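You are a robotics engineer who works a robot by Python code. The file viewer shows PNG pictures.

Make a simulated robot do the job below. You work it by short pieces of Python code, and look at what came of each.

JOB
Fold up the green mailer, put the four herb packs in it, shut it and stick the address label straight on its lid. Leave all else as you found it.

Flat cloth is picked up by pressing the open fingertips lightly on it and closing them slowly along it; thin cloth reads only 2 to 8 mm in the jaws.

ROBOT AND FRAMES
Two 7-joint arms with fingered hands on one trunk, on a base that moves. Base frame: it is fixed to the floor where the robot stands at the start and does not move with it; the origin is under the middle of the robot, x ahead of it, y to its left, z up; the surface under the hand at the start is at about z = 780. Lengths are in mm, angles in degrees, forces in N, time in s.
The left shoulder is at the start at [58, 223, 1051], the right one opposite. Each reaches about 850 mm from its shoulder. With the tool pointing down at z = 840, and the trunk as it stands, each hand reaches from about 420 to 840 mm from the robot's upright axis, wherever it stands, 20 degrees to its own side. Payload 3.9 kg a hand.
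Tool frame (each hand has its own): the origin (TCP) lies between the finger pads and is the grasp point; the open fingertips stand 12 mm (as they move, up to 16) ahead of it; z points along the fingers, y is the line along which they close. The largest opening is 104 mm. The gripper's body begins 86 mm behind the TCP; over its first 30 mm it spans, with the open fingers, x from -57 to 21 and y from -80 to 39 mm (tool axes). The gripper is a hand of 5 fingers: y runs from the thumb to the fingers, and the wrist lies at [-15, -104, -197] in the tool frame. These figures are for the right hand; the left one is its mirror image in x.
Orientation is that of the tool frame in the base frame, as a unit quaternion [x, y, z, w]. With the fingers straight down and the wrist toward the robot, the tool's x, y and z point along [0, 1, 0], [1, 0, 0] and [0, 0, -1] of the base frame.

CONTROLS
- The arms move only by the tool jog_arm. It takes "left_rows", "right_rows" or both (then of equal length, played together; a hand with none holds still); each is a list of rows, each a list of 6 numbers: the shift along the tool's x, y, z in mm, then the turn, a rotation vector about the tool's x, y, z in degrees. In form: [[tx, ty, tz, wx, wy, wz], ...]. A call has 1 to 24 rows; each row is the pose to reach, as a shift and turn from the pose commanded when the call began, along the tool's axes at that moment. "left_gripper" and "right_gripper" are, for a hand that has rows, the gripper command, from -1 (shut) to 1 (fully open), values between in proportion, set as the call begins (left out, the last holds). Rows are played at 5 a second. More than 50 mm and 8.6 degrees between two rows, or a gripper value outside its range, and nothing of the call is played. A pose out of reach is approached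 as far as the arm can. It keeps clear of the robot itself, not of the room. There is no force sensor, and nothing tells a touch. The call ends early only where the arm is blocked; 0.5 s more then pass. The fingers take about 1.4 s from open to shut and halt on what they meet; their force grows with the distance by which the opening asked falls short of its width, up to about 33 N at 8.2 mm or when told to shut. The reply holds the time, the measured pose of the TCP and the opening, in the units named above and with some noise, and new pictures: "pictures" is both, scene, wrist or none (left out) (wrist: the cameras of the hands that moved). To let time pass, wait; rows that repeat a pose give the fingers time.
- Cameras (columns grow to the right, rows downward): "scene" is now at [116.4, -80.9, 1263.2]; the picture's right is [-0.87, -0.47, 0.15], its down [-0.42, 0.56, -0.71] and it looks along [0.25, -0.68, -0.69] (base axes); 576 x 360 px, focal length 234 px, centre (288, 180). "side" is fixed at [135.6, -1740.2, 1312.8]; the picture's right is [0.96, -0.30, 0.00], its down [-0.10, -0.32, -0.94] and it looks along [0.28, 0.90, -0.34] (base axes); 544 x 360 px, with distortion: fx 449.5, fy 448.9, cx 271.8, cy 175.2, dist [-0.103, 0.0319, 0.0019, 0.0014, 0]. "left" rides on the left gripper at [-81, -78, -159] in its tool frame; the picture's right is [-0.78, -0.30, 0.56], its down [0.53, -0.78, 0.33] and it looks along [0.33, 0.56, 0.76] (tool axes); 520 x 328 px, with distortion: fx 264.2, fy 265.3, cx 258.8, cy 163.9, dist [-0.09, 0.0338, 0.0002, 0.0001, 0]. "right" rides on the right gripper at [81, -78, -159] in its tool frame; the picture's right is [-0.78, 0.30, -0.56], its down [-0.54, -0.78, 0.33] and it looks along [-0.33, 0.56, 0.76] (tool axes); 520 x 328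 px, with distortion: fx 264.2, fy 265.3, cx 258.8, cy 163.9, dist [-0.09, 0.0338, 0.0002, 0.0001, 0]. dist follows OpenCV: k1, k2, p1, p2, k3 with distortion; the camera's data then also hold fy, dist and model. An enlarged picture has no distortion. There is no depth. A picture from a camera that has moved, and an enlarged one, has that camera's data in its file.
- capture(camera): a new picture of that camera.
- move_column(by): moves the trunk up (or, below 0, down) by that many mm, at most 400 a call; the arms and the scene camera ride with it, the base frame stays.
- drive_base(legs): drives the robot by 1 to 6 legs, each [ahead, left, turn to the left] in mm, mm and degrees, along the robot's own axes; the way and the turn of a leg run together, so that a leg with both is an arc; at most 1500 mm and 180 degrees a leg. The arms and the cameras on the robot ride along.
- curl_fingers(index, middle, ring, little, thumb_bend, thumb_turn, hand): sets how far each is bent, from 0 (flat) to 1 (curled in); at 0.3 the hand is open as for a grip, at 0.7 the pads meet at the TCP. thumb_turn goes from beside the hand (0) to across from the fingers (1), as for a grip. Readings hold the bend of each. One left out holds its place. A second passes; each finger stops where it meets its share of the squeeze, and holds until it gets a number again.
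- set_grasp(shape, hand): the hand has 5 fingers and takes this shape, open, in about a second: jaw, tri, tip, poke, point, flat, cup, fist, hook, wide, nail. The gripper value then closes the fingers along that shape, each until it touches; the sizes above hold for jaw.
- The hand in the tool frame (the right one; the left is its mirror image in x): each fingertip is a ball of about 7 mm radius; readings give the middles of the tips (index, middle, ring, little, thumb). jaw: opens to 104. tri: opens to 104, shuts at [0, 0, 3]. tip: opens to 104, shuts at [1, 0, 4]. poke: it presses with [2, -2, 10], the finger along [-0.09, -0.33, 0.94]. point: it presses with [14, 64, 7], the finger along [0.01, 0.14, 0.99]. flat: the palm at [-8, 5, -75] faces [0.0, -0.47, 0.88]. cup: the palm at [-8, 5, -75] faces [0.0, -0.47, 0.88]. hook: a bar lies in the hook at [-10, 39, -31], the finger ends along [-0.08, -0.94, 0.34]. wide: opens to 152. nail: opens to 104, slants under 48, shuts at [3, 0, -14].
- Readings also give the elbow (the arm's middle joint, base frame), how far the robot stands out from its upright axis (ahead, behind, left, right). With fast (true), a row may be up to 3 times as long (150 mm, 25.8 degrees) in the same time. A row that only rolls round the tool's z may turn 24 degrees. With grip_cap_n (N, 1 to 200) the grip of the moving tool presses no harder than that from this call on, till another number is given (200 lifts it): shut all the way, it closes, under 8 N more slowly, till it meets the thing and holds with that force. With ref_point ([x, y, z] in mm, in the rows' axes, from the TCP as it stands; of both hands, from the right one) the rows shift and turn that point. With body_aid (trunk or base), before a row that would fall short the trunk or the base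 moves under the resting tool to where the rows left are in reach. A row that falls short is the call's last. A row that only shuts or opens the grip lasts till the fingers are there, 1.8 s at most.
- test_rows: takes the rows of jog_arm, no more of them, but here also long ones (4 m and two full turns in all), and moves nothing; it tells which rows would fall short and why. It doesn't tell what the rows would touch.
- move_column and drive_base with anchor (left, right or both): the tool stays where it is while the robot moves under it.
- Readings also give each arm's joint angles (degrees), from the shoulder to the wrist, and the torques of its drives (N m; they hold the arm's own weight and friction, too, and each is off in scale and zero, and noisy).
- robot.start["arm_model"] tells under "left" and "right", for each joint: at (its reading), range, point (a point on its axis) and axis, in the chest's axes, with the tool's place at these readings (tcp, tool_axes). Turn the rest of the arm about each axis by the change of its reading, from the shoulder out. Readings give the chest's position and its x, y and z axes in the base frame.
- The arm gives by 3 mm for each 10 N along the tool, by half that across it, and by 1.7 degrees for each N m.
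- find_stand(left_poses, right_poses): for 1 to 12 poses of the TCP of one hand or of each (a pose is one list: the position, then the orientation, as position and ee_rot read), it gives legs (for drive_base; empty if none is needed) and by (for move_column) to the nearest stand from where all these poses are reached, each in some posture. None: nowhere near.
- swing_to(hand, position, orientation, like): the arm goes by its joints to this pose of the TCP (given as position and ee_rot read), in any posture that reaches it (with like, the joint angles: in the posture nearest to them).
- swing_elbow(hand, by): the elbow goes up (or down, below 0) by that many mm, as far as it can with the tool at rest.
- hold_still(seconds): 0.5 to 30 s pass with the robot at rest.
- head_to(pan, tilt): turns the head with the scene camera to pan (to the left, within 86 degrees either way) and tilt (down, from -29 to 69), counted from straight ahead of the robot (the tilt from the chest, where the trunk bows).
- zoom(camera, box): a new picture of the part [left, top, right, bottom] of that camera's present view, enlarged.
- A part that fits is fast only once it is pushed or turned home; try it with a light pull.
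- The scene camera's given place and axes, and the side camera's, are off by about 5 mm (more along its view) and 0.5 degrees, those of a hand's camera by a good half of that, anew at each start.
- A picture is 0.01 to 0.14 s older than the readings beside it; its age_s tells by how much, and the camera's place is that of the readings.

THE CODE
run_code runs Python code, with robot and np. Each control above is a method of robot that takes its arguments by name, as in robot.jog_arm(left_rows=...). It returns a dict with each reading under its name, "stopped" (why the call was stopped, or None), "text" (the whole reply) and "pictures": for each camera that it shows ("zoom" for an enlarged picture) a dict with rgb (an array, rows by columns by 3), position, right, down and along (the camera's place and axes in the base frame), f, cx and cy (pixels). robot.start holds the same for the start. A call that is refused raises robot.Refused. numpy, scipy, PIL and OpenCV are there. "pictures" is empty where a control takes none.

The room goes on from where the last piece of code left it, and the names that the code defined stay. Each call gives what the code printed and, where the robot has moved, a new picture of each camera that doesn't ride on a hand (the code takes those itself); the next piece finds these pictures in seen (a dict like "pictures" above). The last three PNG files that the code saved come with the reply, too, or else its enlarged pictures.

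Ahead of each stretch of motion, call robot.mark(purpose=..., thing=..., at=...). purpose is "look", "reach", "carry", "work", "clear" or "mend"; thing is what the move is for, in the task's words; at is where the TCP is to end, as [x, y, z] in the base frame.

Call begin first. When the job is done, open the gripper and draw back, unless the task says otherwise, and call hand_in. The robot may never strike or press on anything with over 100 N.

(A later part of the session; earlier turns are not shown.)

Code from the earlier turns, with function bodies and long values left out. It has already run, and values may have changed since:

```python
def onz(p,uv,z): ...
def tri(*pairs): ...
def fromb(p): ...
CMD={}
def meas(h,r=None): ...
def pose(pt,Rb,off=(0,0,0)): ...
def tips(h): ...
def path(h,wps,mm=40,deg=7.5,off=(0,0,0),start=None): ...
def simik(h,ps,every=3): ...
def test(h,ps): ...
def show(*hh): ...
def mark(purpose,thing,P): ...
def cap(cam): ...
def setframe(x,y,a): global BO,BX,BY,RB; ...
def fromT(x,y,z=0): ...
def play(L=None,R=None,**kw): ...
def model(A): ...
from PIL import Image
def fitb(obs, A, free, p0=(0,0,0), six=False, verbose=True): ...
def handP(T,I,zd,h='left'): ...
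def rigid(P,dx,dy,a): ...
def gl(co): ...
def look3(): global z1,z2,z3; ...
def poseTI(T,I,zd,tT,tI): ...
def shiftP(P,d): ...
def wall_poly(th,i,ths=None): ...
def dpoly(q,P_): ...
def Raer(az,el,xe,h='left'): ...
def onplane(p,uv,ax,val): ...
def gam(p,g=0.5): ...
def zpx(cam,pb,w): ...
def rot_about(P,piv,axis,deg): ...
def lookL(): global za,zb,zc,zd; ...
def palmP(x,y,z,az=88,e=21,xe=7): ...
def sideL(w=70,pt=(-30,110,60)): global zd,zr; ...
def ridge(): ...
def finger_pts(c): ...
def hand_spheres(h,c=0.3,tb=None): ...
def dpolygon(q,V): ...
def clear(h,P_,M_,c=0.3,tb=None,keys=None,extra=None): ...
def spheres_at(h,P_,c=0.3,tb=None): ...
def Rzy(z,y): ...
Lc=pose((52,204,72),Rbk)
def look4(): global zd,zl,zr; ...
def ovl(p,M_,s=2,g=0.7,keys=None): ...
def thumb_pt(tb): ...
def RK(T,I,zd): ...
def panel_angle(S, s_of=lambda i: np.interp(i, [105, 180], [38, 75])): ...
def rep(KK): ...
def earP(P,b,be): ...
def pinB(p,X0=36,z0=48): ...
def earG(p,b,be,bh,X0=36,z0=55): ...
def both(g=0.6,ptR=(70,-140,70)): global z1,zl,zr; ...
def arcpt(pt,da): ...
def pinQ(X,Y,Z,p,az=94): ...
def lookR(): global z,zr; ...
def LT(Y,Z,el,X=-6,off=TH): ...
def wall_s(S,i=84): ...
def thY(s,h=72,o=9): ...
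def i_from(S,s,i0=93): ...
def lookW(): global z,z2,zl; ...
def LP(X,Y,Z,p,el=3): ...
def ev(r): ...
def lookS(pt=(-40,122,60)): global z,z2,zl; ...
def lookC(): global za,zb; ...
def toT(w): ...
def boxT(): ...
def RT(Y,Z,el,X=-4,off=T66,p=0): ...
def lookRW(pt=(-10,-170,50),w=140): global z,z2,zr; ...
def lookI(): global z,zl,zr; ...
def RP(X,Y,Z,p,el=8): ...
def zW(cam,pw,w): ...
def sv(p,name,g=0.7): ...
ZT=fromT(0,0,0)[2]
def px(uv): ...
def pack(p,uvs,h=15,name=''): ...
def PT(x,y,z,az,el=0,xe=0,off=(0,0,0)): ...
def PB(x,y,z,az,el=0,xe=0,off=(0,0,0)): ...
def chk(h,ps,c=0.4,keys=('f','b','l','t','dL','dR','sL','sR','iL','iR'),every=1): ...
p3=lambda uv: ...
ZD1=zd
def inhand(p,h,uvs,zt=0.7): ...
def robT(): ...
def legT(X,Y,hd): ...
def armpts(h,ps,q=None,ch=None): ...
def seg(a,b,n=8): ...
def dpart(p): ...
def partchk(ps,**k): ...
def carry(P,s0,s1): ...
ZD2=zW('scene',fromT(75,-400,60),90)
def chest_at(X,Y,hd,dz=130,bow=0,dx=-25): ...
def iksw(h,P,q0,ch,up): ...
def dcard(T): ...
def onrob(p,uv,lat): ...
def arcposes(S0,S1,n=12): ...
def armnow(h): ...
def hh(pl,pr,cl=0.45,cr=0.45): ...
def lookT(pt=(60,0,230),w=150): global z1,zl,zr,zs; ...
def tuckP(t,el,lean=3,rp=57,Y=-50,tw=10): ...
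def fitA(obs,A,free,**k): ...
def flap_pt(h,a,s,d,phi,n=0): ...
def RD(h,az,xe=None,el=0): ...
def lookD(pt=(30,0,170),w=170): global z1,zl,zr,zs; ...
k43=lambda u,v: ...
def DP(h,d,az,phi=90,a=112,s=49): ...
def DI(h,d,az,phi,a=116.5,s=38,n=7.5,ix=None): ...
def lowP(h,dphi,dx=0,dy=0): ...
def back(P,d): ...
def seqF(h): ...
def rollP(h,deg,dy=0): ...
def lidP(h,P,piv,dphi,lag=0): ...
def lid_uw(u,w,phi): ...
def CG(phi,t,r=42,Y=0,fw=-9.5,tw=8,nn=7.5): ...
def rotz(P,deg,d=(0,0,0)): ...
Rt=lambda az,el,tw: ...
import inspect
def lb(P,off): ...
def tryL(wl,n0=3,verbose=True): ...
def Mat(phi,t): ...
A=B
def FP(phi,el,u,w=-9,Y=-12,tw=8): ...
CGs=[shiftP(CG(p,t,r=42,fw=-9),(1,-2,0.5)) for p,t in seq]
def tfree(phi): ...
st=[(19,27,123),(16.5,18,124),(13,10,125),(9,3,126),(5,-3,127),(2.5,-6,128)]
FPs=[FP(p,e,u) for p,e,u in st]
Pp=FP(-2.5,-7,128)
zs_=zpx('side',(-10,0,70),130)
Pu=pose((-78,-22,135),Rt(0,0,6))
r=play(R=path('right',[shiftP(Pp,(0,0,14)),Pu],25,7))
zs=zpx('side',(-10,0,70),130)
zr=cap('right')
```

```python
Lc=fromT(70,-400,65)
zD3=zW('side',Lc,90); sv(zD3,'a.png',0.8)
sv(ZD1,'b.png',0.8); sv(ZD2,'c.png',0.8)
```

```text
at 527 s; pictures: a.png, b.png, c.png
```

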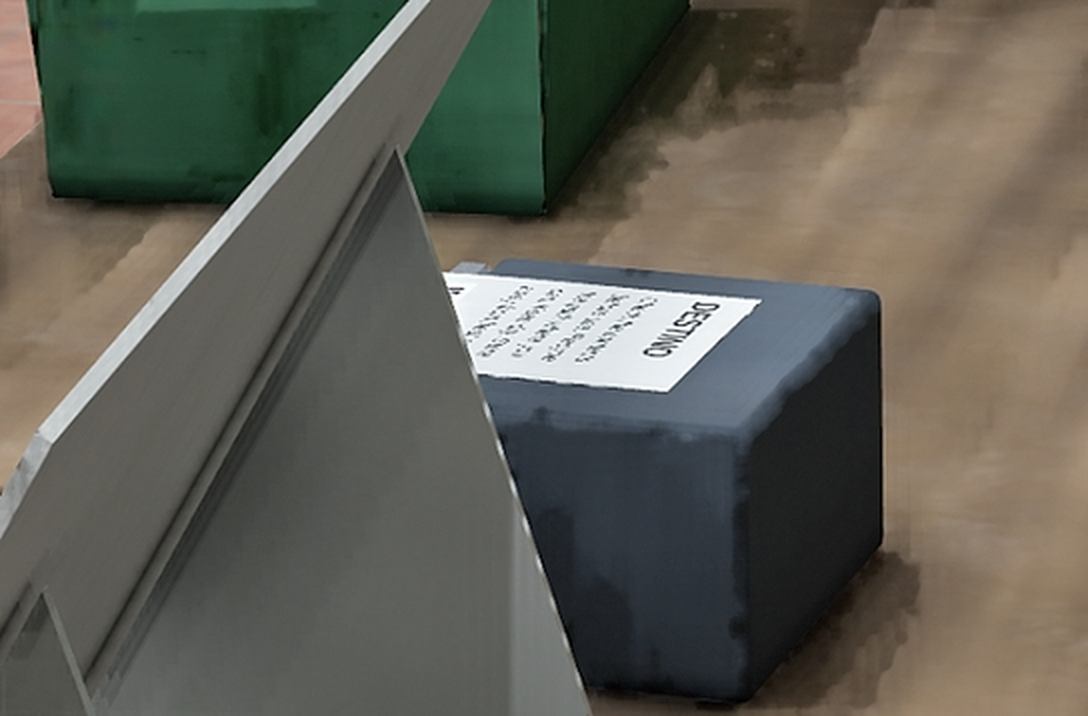

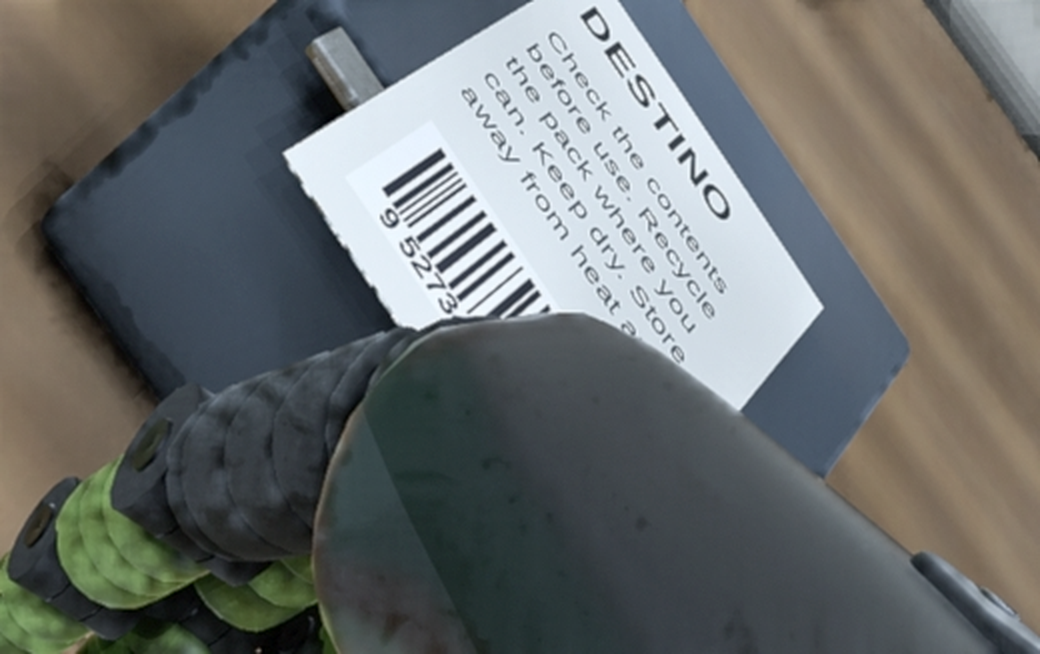

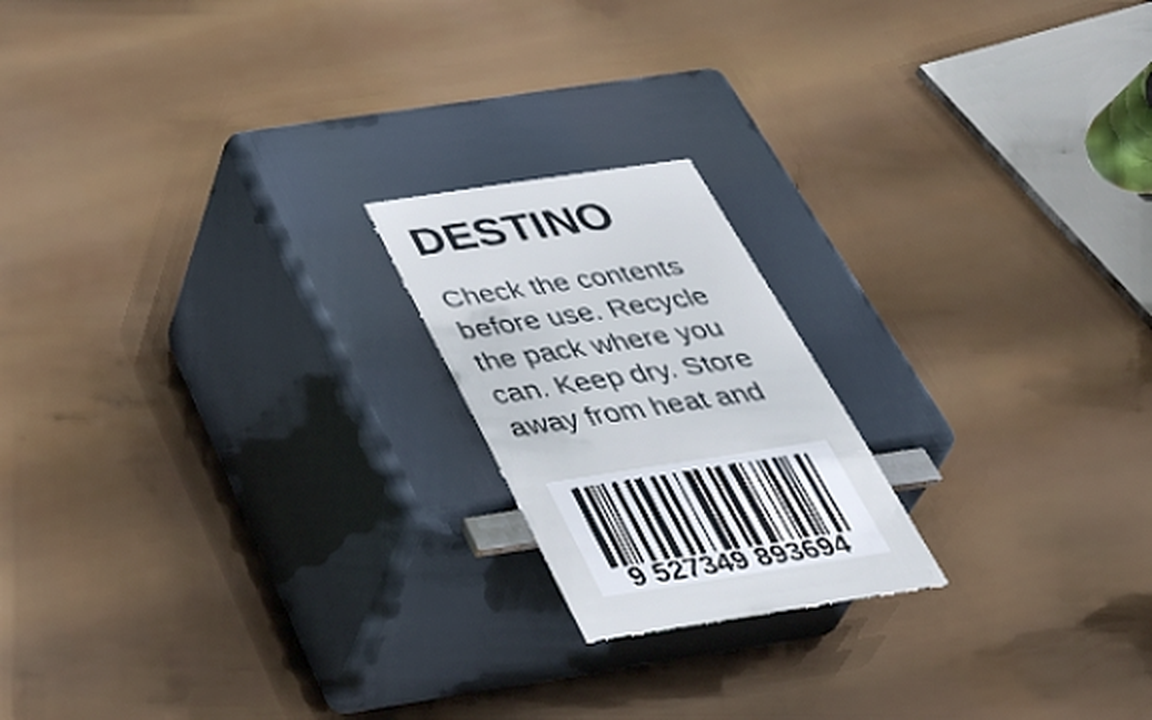

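```python
for nm,prs in dict(BL=[(ZD2,(364,204)),(zD3,(762,300))],BR_=[(ZD2,(691,159)),(zD3,(668,392)),(ZD1,(823,308))],FL=[(ZD2,(587,642)),(ZD1,(285,152))],barFL=[(ZD2,(477,549)),(ZD1,(313,46))],dispFLbot=[(ZD2,(338,714)),(ZD1,(42,225))]).items():
    X,e=tri(*[(p,px(uv)) for p,uv in prs]); print(nm,np.round(toT(X),1),e)
for z in (63,65,67):
    print(z,[np.round(toT(onz(ZD2,px(uv),ZT+z))[:2],1).tolist() for uv in [(364,204),(691,159),(948,583),(587,642),(477,549),(942,477)]])
zl=cap('left')
obs=[(zs,'sR',0,(344,568)),(zs,'sR',1,(682,580)),(zs,'sR',2,(679,412)),(zs,'sR',3,(331,403)),(zs,'l',2,(481,293)),(zs,'f',1,(324,402)),
(zr,'l',2,(152,298)),(zr,'f',2,(109,311)),(zr,'l',3,(345,85)),(zr,'f',1,(623,574)),(zr,'sL',3,(110,290))]
x,B,M2=fitb(obs,A,['l','f','b'])
print(180-B['b']-B['l'],M2['l'].round(1).tolist())
Image.fromarray(ovl(zr,M2,keys=['l','f','sL'])).save('c.png')
```

```text
BL [ 119.5 -368.8   74.7] [0.8, 0.8]
BR_ [ 109.9 -442.9   75.3] [2.0, 1.0, 1.7]
FL [   3.3 -352.4   78.2] [0.1, 0.1]
barFL [  29.7 -344.3   76. ] [0.2, 0.2]
dispFLbot [  37.7 -336.4    6.8] [0.5, 0.5]
63 [[126.8, -376.5], [117.0, -454.3], [1.2, -439.3], [10.5, -361.9], [36.7, -352.6], [24.1, -454.3]]
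65 [[125.4, -375.2], [115.7, -452.7], [0.3, -437.7], [9.5, -360.7], [35.7, -351.3], [23.1, -452.7]]
67 [[124.0, -373.9], [114.3, -451.1], [-0.7, -436.2], [8.6, -359.4], [34.6, -350.1], [22.1, -451.1]]
pose [-2.1 -1.6 -0.5] {'l': np.float64(92.0), 'f': np.float64(84.7), 'b': np.float64(88.9)}
res [[0.3, -1.3], [0.3, -1.0], [-0.9, 0.1], [1.3, -0.8], [0.8, -0.2], [-0.4, -0.4], [-0.2, 0.4], [-1.1, -0.8], [0.7, 1.3], [0.4, -0.4], [0.5, 1.5]]
-0.9139939159275912 [[79.9, -119.3, 81.5], [-79.1, -117.9, 78.9], [-77.1, 116.1, 78.9], [81.9, 114.7, 81.5]]
at 527 s; pictures: c.png
```

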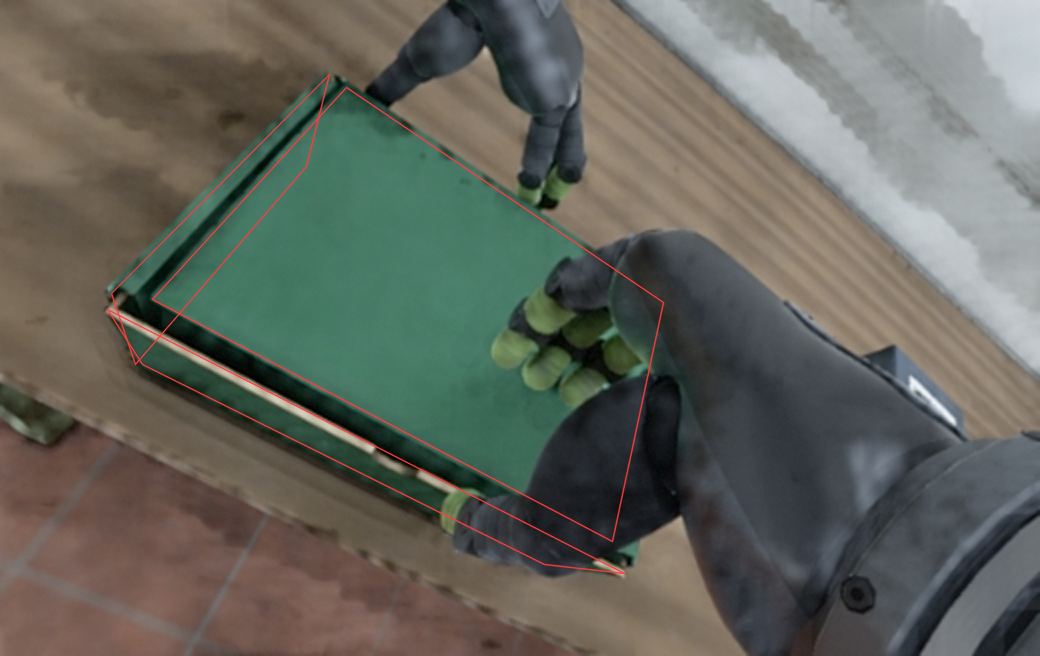

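```python
setframe(*x[:3]); A=B; A['t']=87; M=model(A); HG=M['l'][0][[0,2]]; print(boxT())
LAZ=-7.8; LO=np.array([-1.5,-389.5]); LZ=76.5
def LP(u,v,dz,el=64,az=0):
    c,s=np.cos(np.radians(LAZ)),np.sin(np.radians(LAZ))
    return PT(LO[0]+u*c-v*s,LO[1]+u*s+v*c,LZ+dz,LAZ+az,el,0)
G=LP(15,1,2.3)
PRE=LP(-35,1,6)
wr=[PT(-160,-110,150,-3,16,0),PT(-100,-290,120,-6,46,0),PRE]
pr=path('right',wr,42,7.5)
for p in pr: print(np.round(toT(p[0])),clear('right',p,M,0.51))
simik('right',pr+[G],2); test('right',pr+[G]); print(hh([CMD['left']],pr,0.3,0.51))
```

```text
(array([-97.3,  53.8,   0. ]), np.float64(1.4))
[-169.   -4.  139.] {'Z': (126, 24)}
[-166.  -40.  142.] {'Z': (128, 24)}
[-163.  -75.  146.] {'Z': (130, 24)}
[-160. -110.  150.] {'Z': (131, 24)}
[-148. -146.  144.] {'Z': (122, 24)}
[-136. -182.  138.] {'Z': (113, 24)}
[-124. -218.  132.] {'Z': (104, 24)}
[-112. -254.  126.] {'Z': (96, 24)}
[-100. -290.  120.] {'Z': (87, 24)}
[ -79. -321.  108.] {'Z': (73, 24)}
[ -57. -353.   95.] {'Z': (58, 24)}
[ -36. -384.   82.] {'Z': (25, 39)}
0 [ 81.   7. -85. 111.  38. -98.  94.] 0.0 elbow [-171. -385.  291.] wrist [-192.  -85.  327.]
2 [  83.   17.  -88.  122.   31. -101.   96.] 0.0 elbow [-183. -440.  299.] wrist [-213. -139.  317.]
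4 [ 83.  29. -95. 130.  18. -99.  97.] 0.0 elbow [-211. -501.  301.] wrist [-227. -198.  288.]
6 [  80.   42. -103.  132.   -3.  -91.  100.] 0.0 elbow [-258. -561.  296.] wrist [-231. -265.  237.]
8 [  77.   52. -110.  127.  -25.  -82.  109.] 0.0 elbow [-308. -602.  291.] wrist [-226. -331.  182.]
10 [  72.   54. -113.  111.  -44.  -77.  124.] 0.0 elbow [-322. -607.  277.] wrist [-192. -389.  111.]
12 [  71.   48. -112.   90.  -50.  -72.  137.] 0.0 elbow [-296. -584.  263.] wrist [-122. -426.   71.]
right every row is in reach
right fingertips at the last pose, as now bent (base frame): [[378.0, -390.0, 886.0], [369.0, -404.0, 887.0], [357.0, -417.0, 888.0], [340.0, -424.0, 895.0], [350.0, -379.0, 829.0]]
[129, 148, 169, 194, 214, 239, 266, 296, 327, 330, 334, 344]
at 527 s; pictures: scene, side
```

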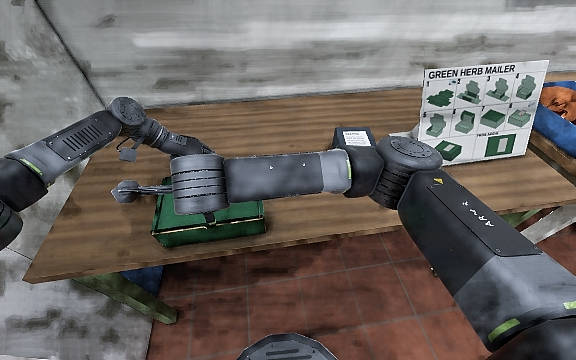

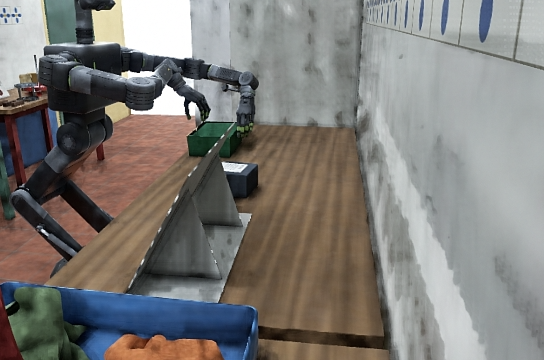

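```python
G=LP(15,1,2.3,62); PRE=LP(-32,1,3,62)
wr=[PT(-160,-110,150,-3,16,0),PT(-100,-290,122,-6,45,0),PRE]
pr=path('right',wr,42,7.5)
mark('reach','address label',G)
r=play(R=pr); print(r['stopped'])
show('right'); print(np.round([toT(fromb(t)) for t in tips('right')],1))
zr=cap('right'); zr2=zW('right',fromT(20,-392,76),70); z1=zW('scene',fromT(30,-392,76),130); zs=zW('side',fromT(-60,-392,76),200)
sv(zr2,'a.png',0.7); sv(z1,'b.png',0.8); sv(zs,'c.png',0.7)
```

```text
None
right tcp [  52.1 -438.9   80.4] meas-cmd [-1.7  0.4  0.9] rot [-0.3 -0.1 -0. ] gap 49.7 q [  70.   53. -113.  102.  -50.  -76.  131.] elbow [-319. -605.  267.]
   tips [[71.3, -435.6, 106.9], [68.7, -452.4, 107.2], [63.3, -469.6, 108.2], [49.5, -481.9, 115.8], [39.5, -436.4, 49.6]] bend [0.51, 0.51, 0.51, 0.51, 0.52, 1.0]
[[ -15.7 -380.   106.9]
 [ -17.8 -396.9  107.2]
 [ -22.9 -414.1  108.2]
 [ -36.3 -426.8  115.8]
 [ -47.4 -381.6   49.6]]
at 531 s; pictures: scene, side, a.png, b.png, c.png
```

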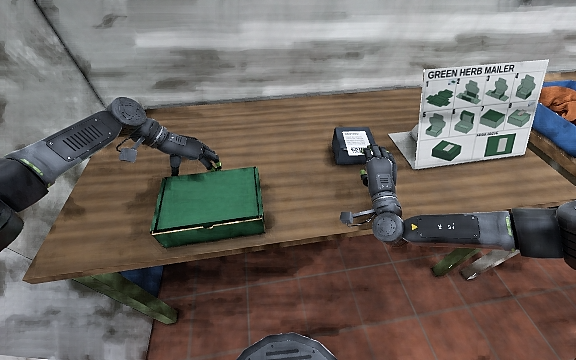

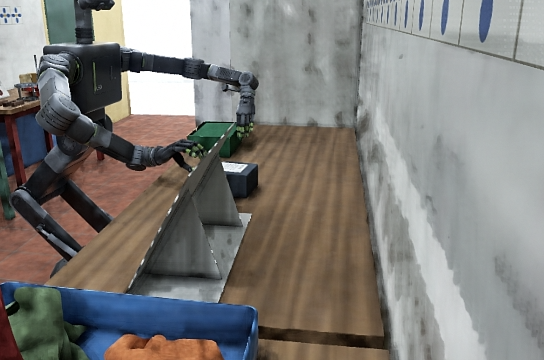

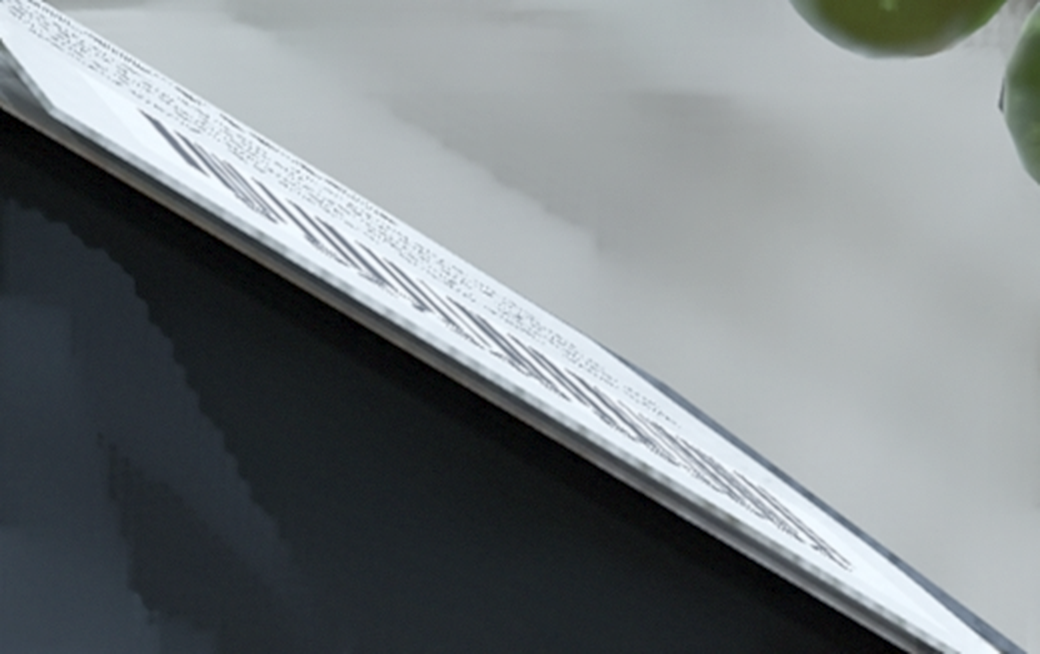

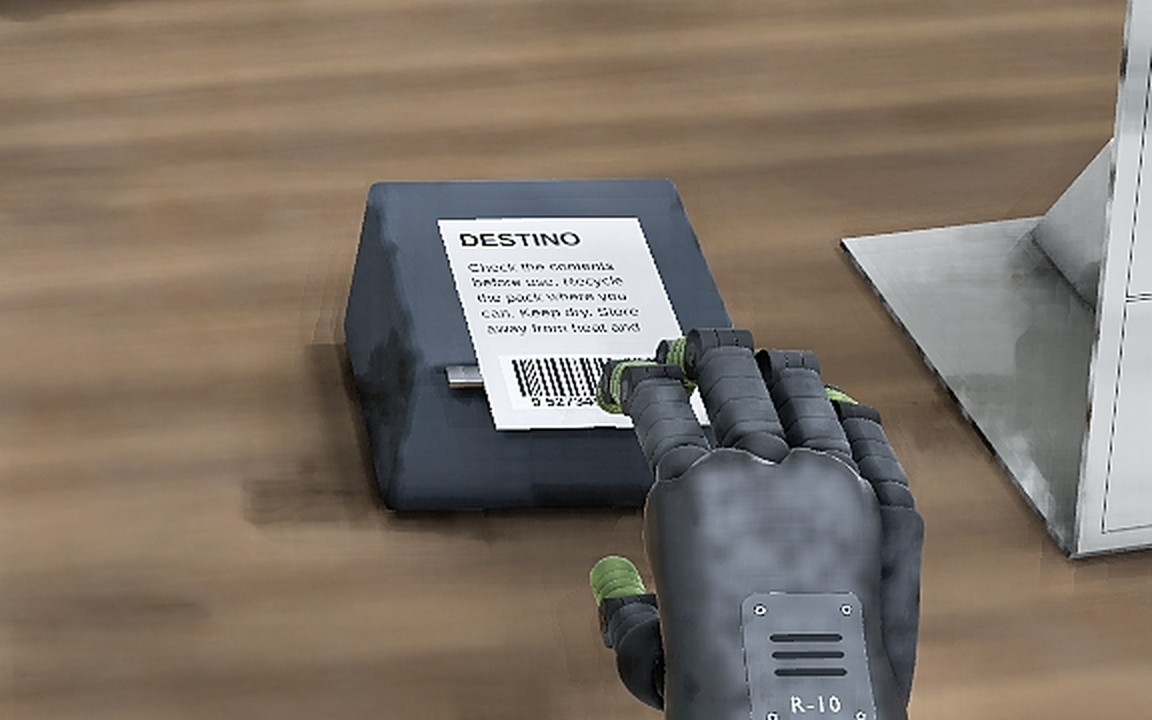

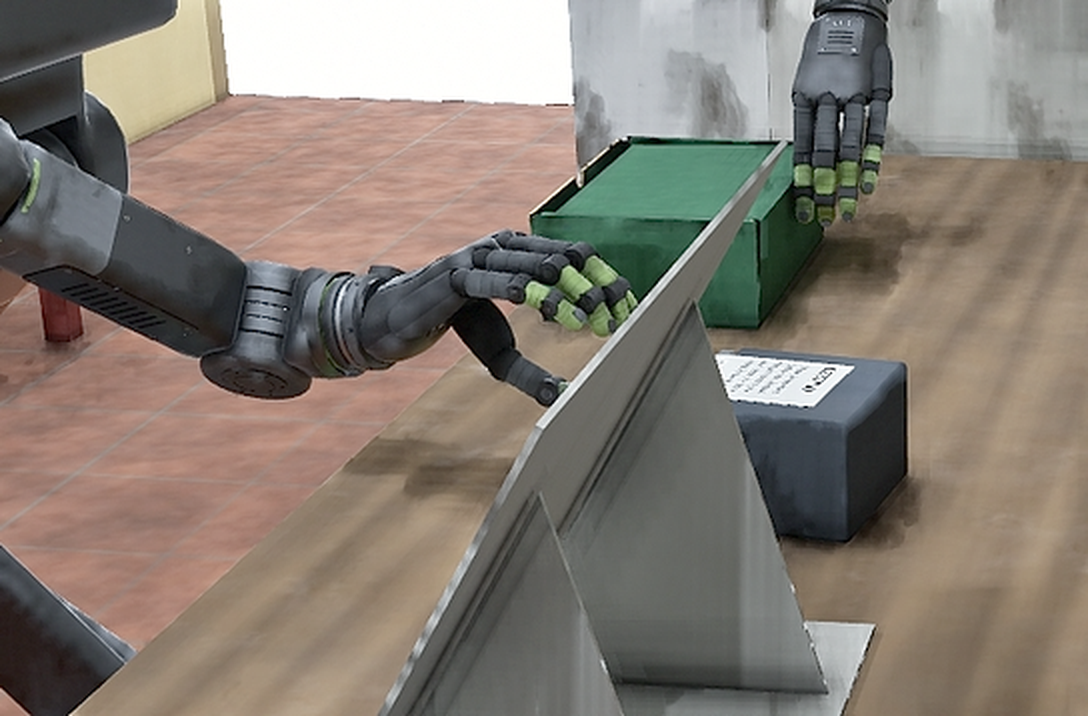

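```python
X,e=tri((zr2,px((52,110))),(z1,px((497,428))),(ZD1,px((285,152)))); print(np.round(toT(X),1),e)
X,e=tri((zr2,px((52,110))),(z1,px((497,428)))); print(np.round(toT(X),1),e)
print('cam',np.round(toT(np.array(zr2['position'])),1))
zr3=zW('right',fromT(20,-385,66),110); sv(zr3,'a.png',0.6)
print([np.round(toT(onz(z1,px(uv),ZT+76))[:2],1).tolist() for uv in [(438,219),(638,219),(497,428),(449,384)]])
zb=zpx('scene',(0,0,70),170); sv(zb,'b.png',0.7)
```

```text
[   6.  -353.4   74.8] [1.1, 1.6, 1.7]
[   5.6 -353.9   74.1] [1.0, 1.0]
cam [-201.1 -281.4   85.7]
[[118.0, -368.3], [107.2, -443.7], [3.5, -353.9], [27.6, -344.3]]
at 531 s; pictures: a.png, b.png
```

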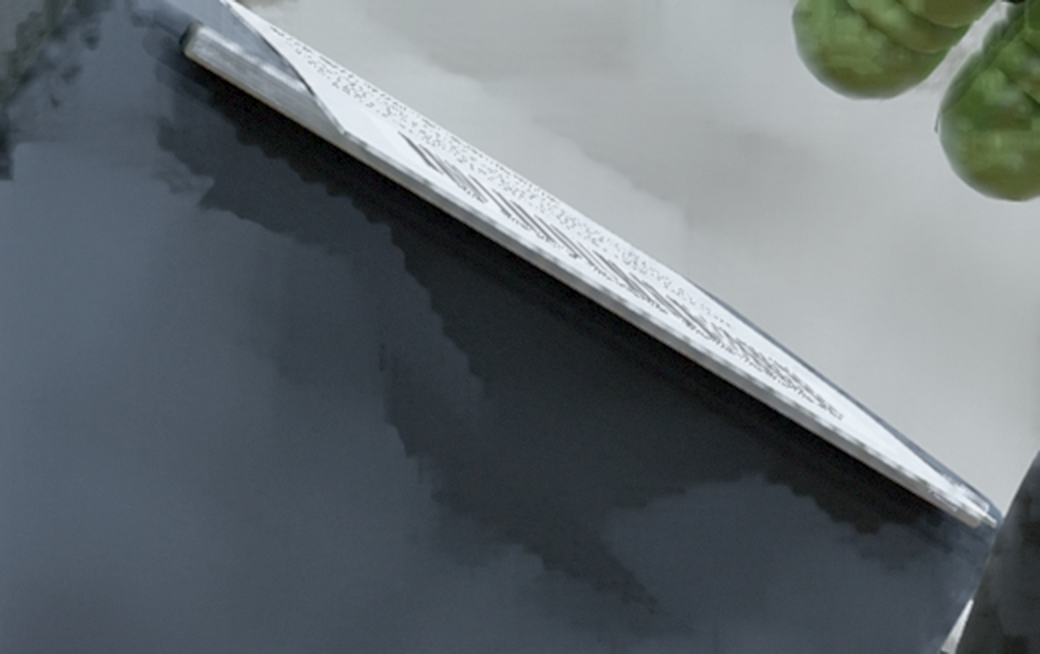

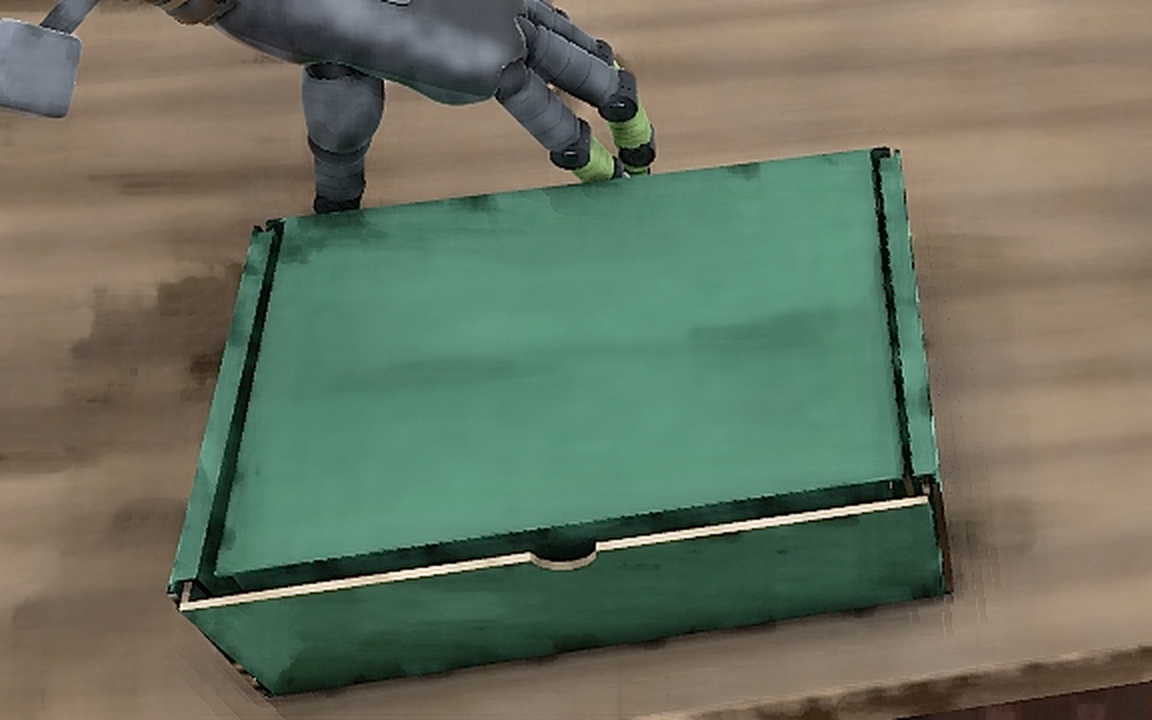

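```python
LO=np.array([0.5,-390.8]); LZ=74
G=LP(15,1,3,62)
mark('reach','address label',G)
r=play(R=path('right',[G],20,7),rg=-0.45); show('right')
print(np.round([toT(fromb(t)) for t in tips('right')],1))
za=zW('right',fromT(20,-385,74),130); sv(za,'a.png',0.6)
r=play(R=[G,G],rg=-1,grip_cap_n=12); show('right')
print(np.round([toT(fromb(t)) for t in tips('right')],1))
zr3=zW('right',fromT(20,-385,74),130); sv(zr3,'b.png',0.6); z1=zW('scene',fromT(40,-392,76),110); sv(z1,'c.png',0.8)
```

```text
right tcp [ 101.9 -448.5   77.7] meas-cmd [-0.2 -0.3  0.7] rot [-0.3 -0.1 -0. ] gap 26.1 q [  72.   48. -112.   92.  -48.  -70.  134.] elbow [-298. -590.  265.]
   tips [[116.0, -444.1, 93.1], [113.0, -461.9, 94.0], [107.9, -478.6, 97.6], [95.6, -490.9, 105.4], [94.8, -448.1, 58.4]] bend [0.6, 0.59, 0.59, 0.59, 0.6, 1.0]
[[  29.3 -387.5   93.1]
 [  26.7 -405.3   94. ]
 [  21.9 -422.1   97.6]
 [   9.9 -434.7  105.4]
 [   8.2 -391.9   58.4]]
right tcp [ 101.3 -448.    78. ] meas-cmd [-0.9  0.2  1. ] rot [-0.6 -0.3 -0.2] gap 0.6 q [  72.   48. -112.   91.  -48.  -70.  134.] elbow [-298. -590.  265.]
   tips [[108.5, -443.3, 80.8], [105.6, -459.3, 81.6], [99.3, -476.7, 80.9], [85.2, -488.7, 86.1], [99.8, -448.0, 71.8]] bend [0.7, 0.7, 0.71, 0.71, 0.71, 1.0]
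[[  21.7 -386.8   80.8]
 [  19.2 -402.8   81.6]
 [  13.3 -420.4   80.9]
 [  -0.5 -432.7   86.1]
 [  13.1 -391.7   71.8]]
at 534 s; pictures: scene, side, a.png, b.png, c.png
```

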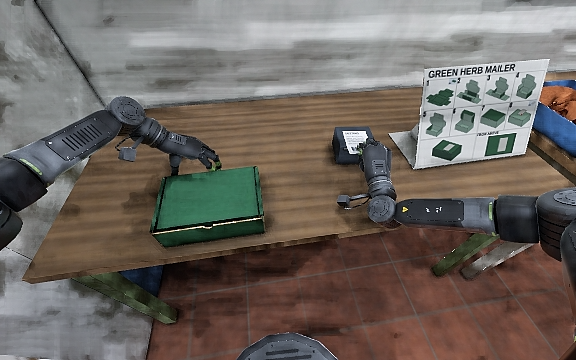

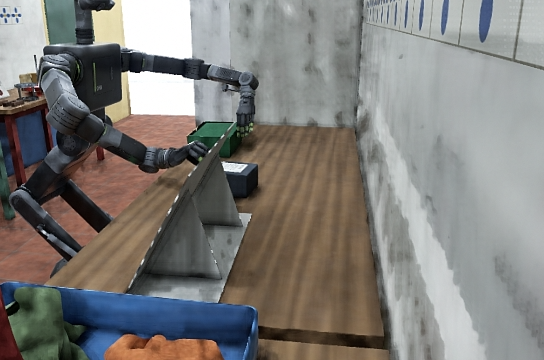

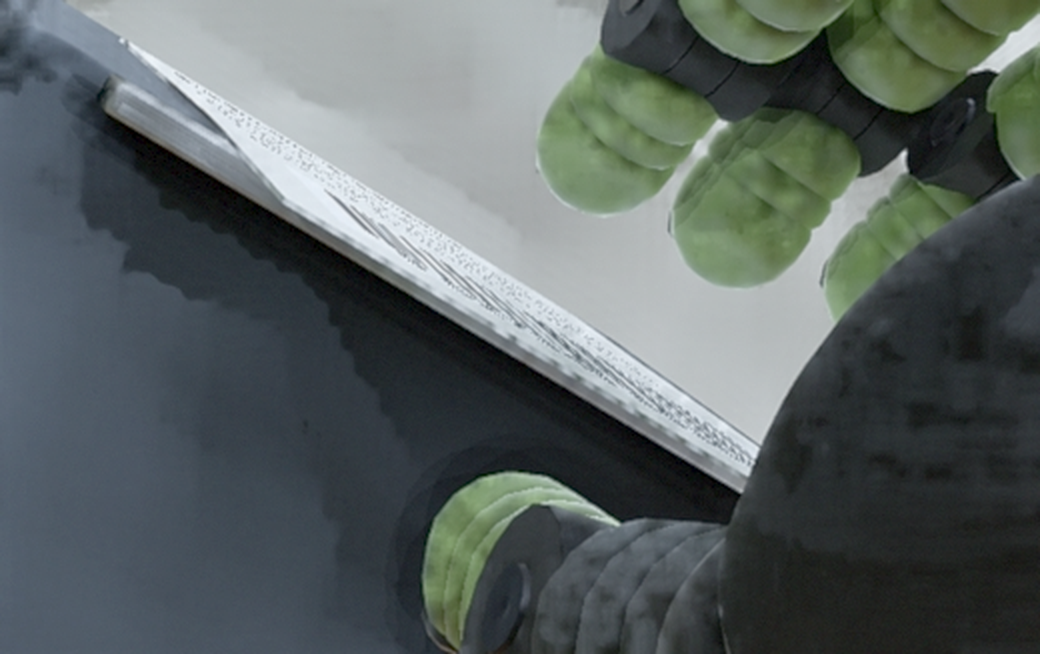

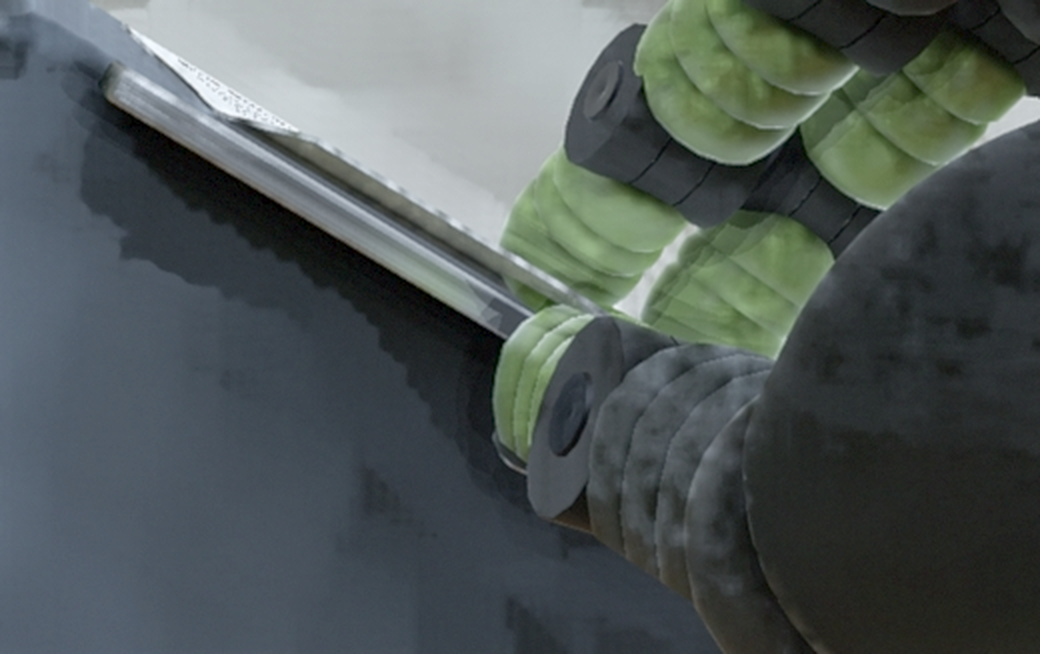

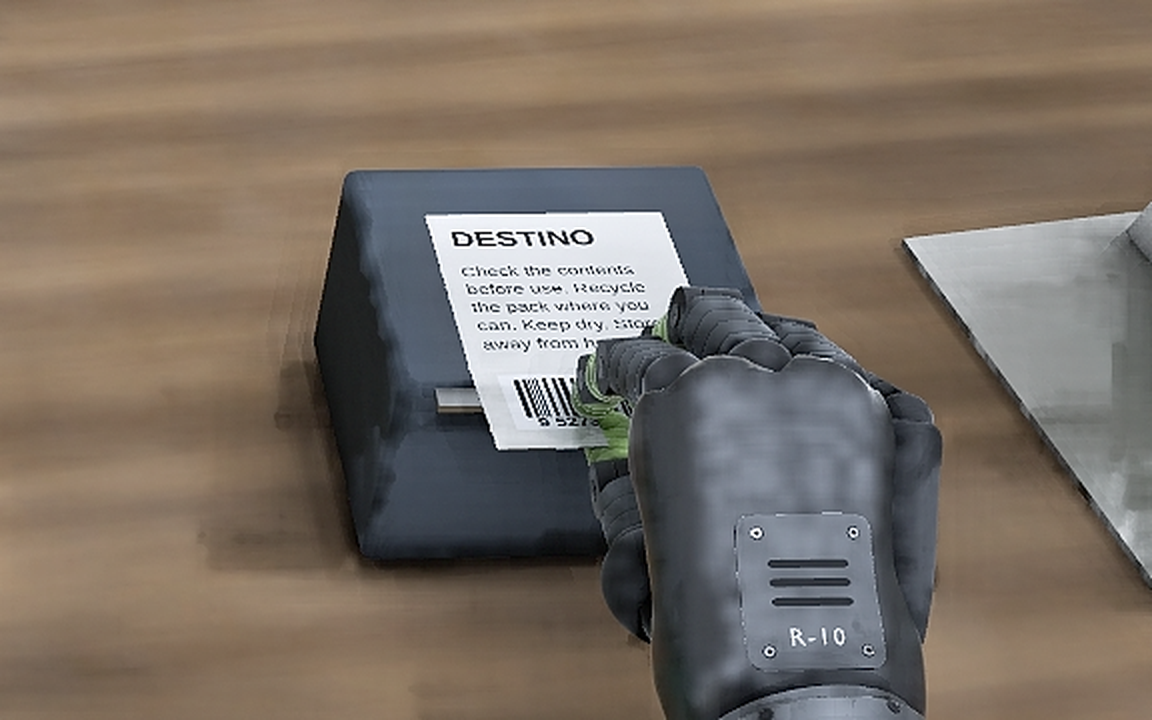

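```python
P1=LP(15+6,1,3+28,62)
mark('work','address label (peel)',LP(28,1,73,62))
r=play(R=path('right',[P1],6,7)); show('right')
zr3=zW('right',fromT(40,-385,85),130); sv(zr3,'a.png',0.6); z1=zW('scene',fromT(40,-392,76),110); sv(z1,'b.png',0.8); zs=zW('side',fromT(50,-392,86),120); sv(zs,'c.png',0.7)
```

```text
right tcp [ 107.3 -448.   105.3] meas-cmd [-0.8  1.2  0.3] rot [-0.3  0.1 -0.3] gap 0.2 q [  75.   50. -110.   94.  -46.  -68.  131.] elbow [-300. -598.  277.]
   tips [[114.1, -442.4, 107.7], [110.1, -460.0, 108.7], [102.3, -474.2, 105.1], [91.3, -488.7, 113.3], [107.4, -447.3, 100.2]] bend [0.7, 0.71, 0.72, 0.72, 0.71, 1.0]
at 535 s; pictures: scene, side, a.png, b.png, c.png
```

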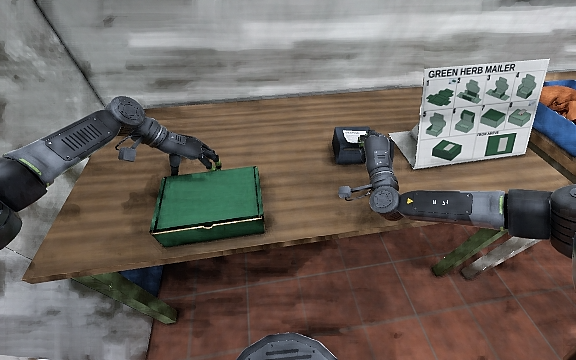

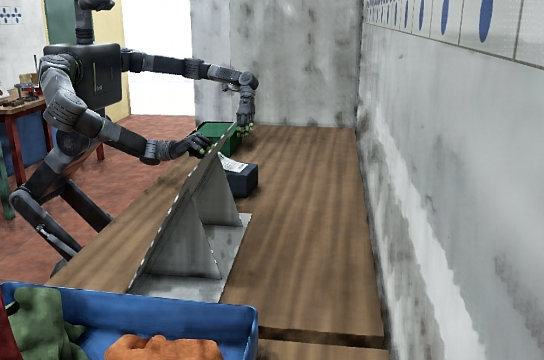

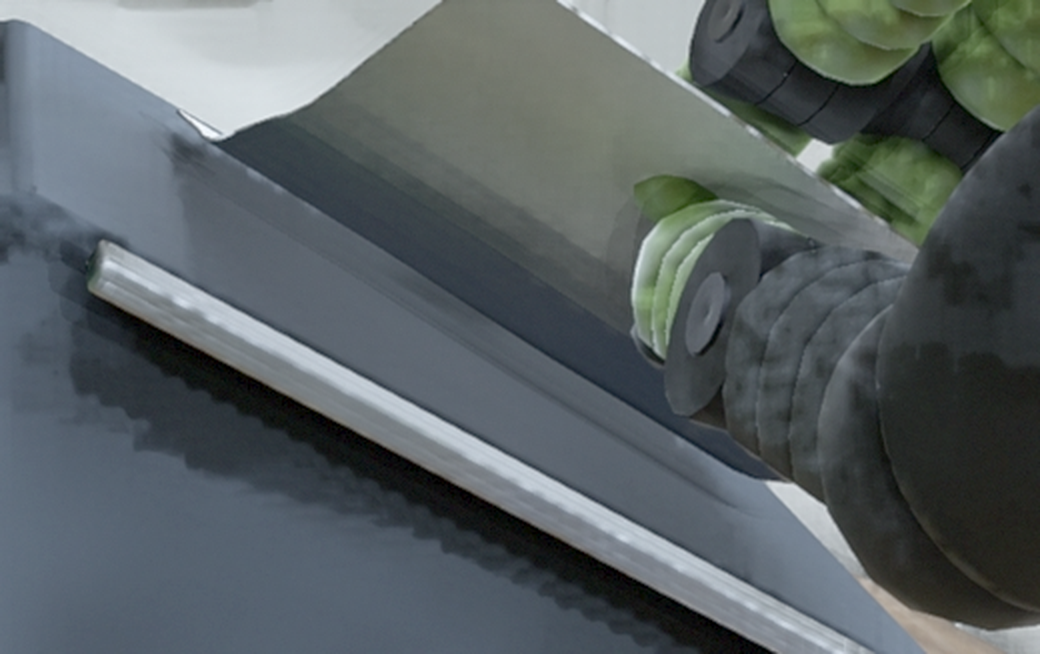

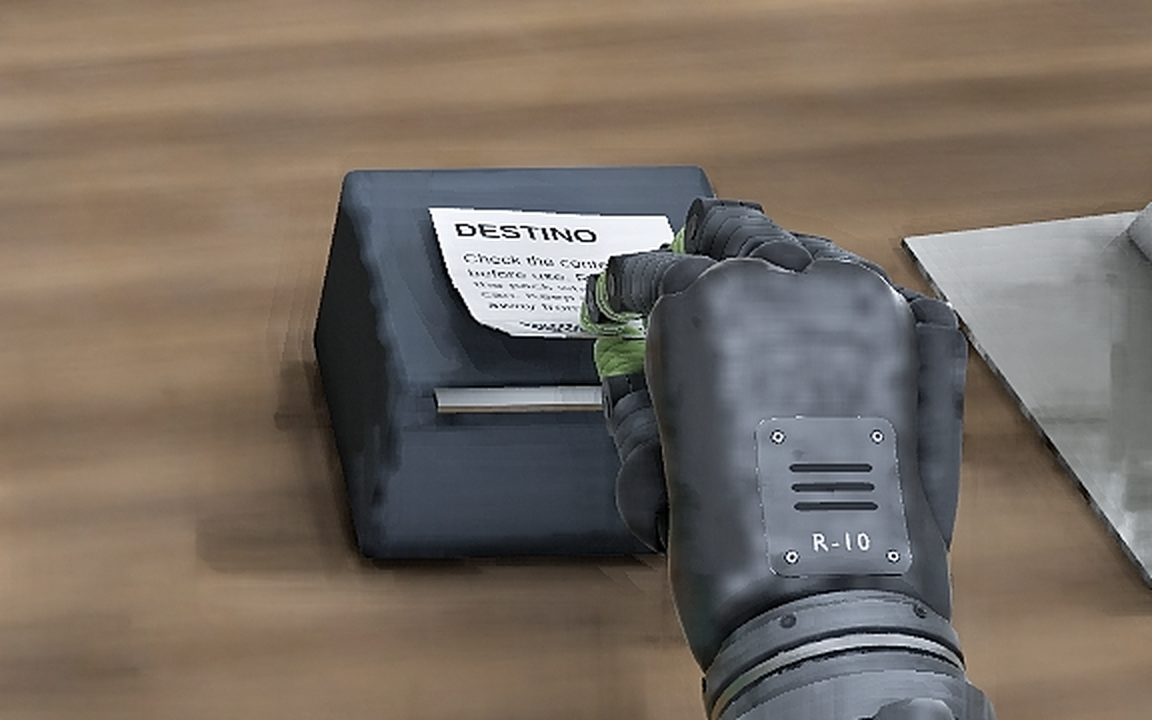

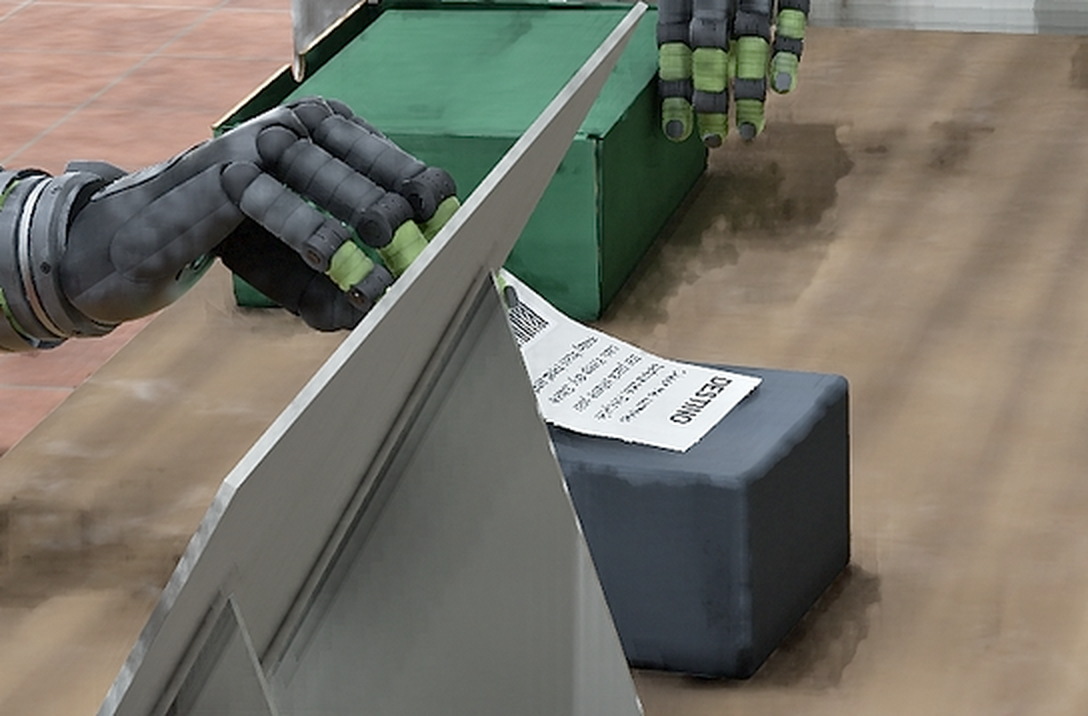

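```python
P2=LP(18,12,3+112,64)
mark('carry','address label',P2)
r=play(R=path('right',[LP(25,1,3+70,62),P2],14,7)); show('right')
c0=toT(meas('right')[0]); print(c0)
zr3=cap('right'); sv(zr3,'a.png',0.6); z1=zW('scene',fromT(40,-382,150),130); sv(z1,'b.png',0.8); zs=zW('side',fromT(40,-382,140),130); sv(zs,'c.png',0.7)
```

```text
right tcp [ 106.6 -437.1  188.3] meas-cmd [-0.2  0.8 -0.7] rot [ 0.  -0.2 -0.2] gap 0.2 q [  83.   54. -108.  105.  -39.  -68.  122.] elbow [-307. -613.  312.]
   tips [[113.7, -431.1, 192.4], [110.7, -449.2, 191.6], [101.9, -462.9, 187.4], [90.4, -477.8, 195.7], [106.9, -436.4, 183.2]] bend [0.7, 0.7, 0.72, 0.72, 0.7, 1.0]
[  19.70285969 -380.60674217  188.3       ]
at 537 s; pictures: scene, side, a.png, b.png, c.png
```

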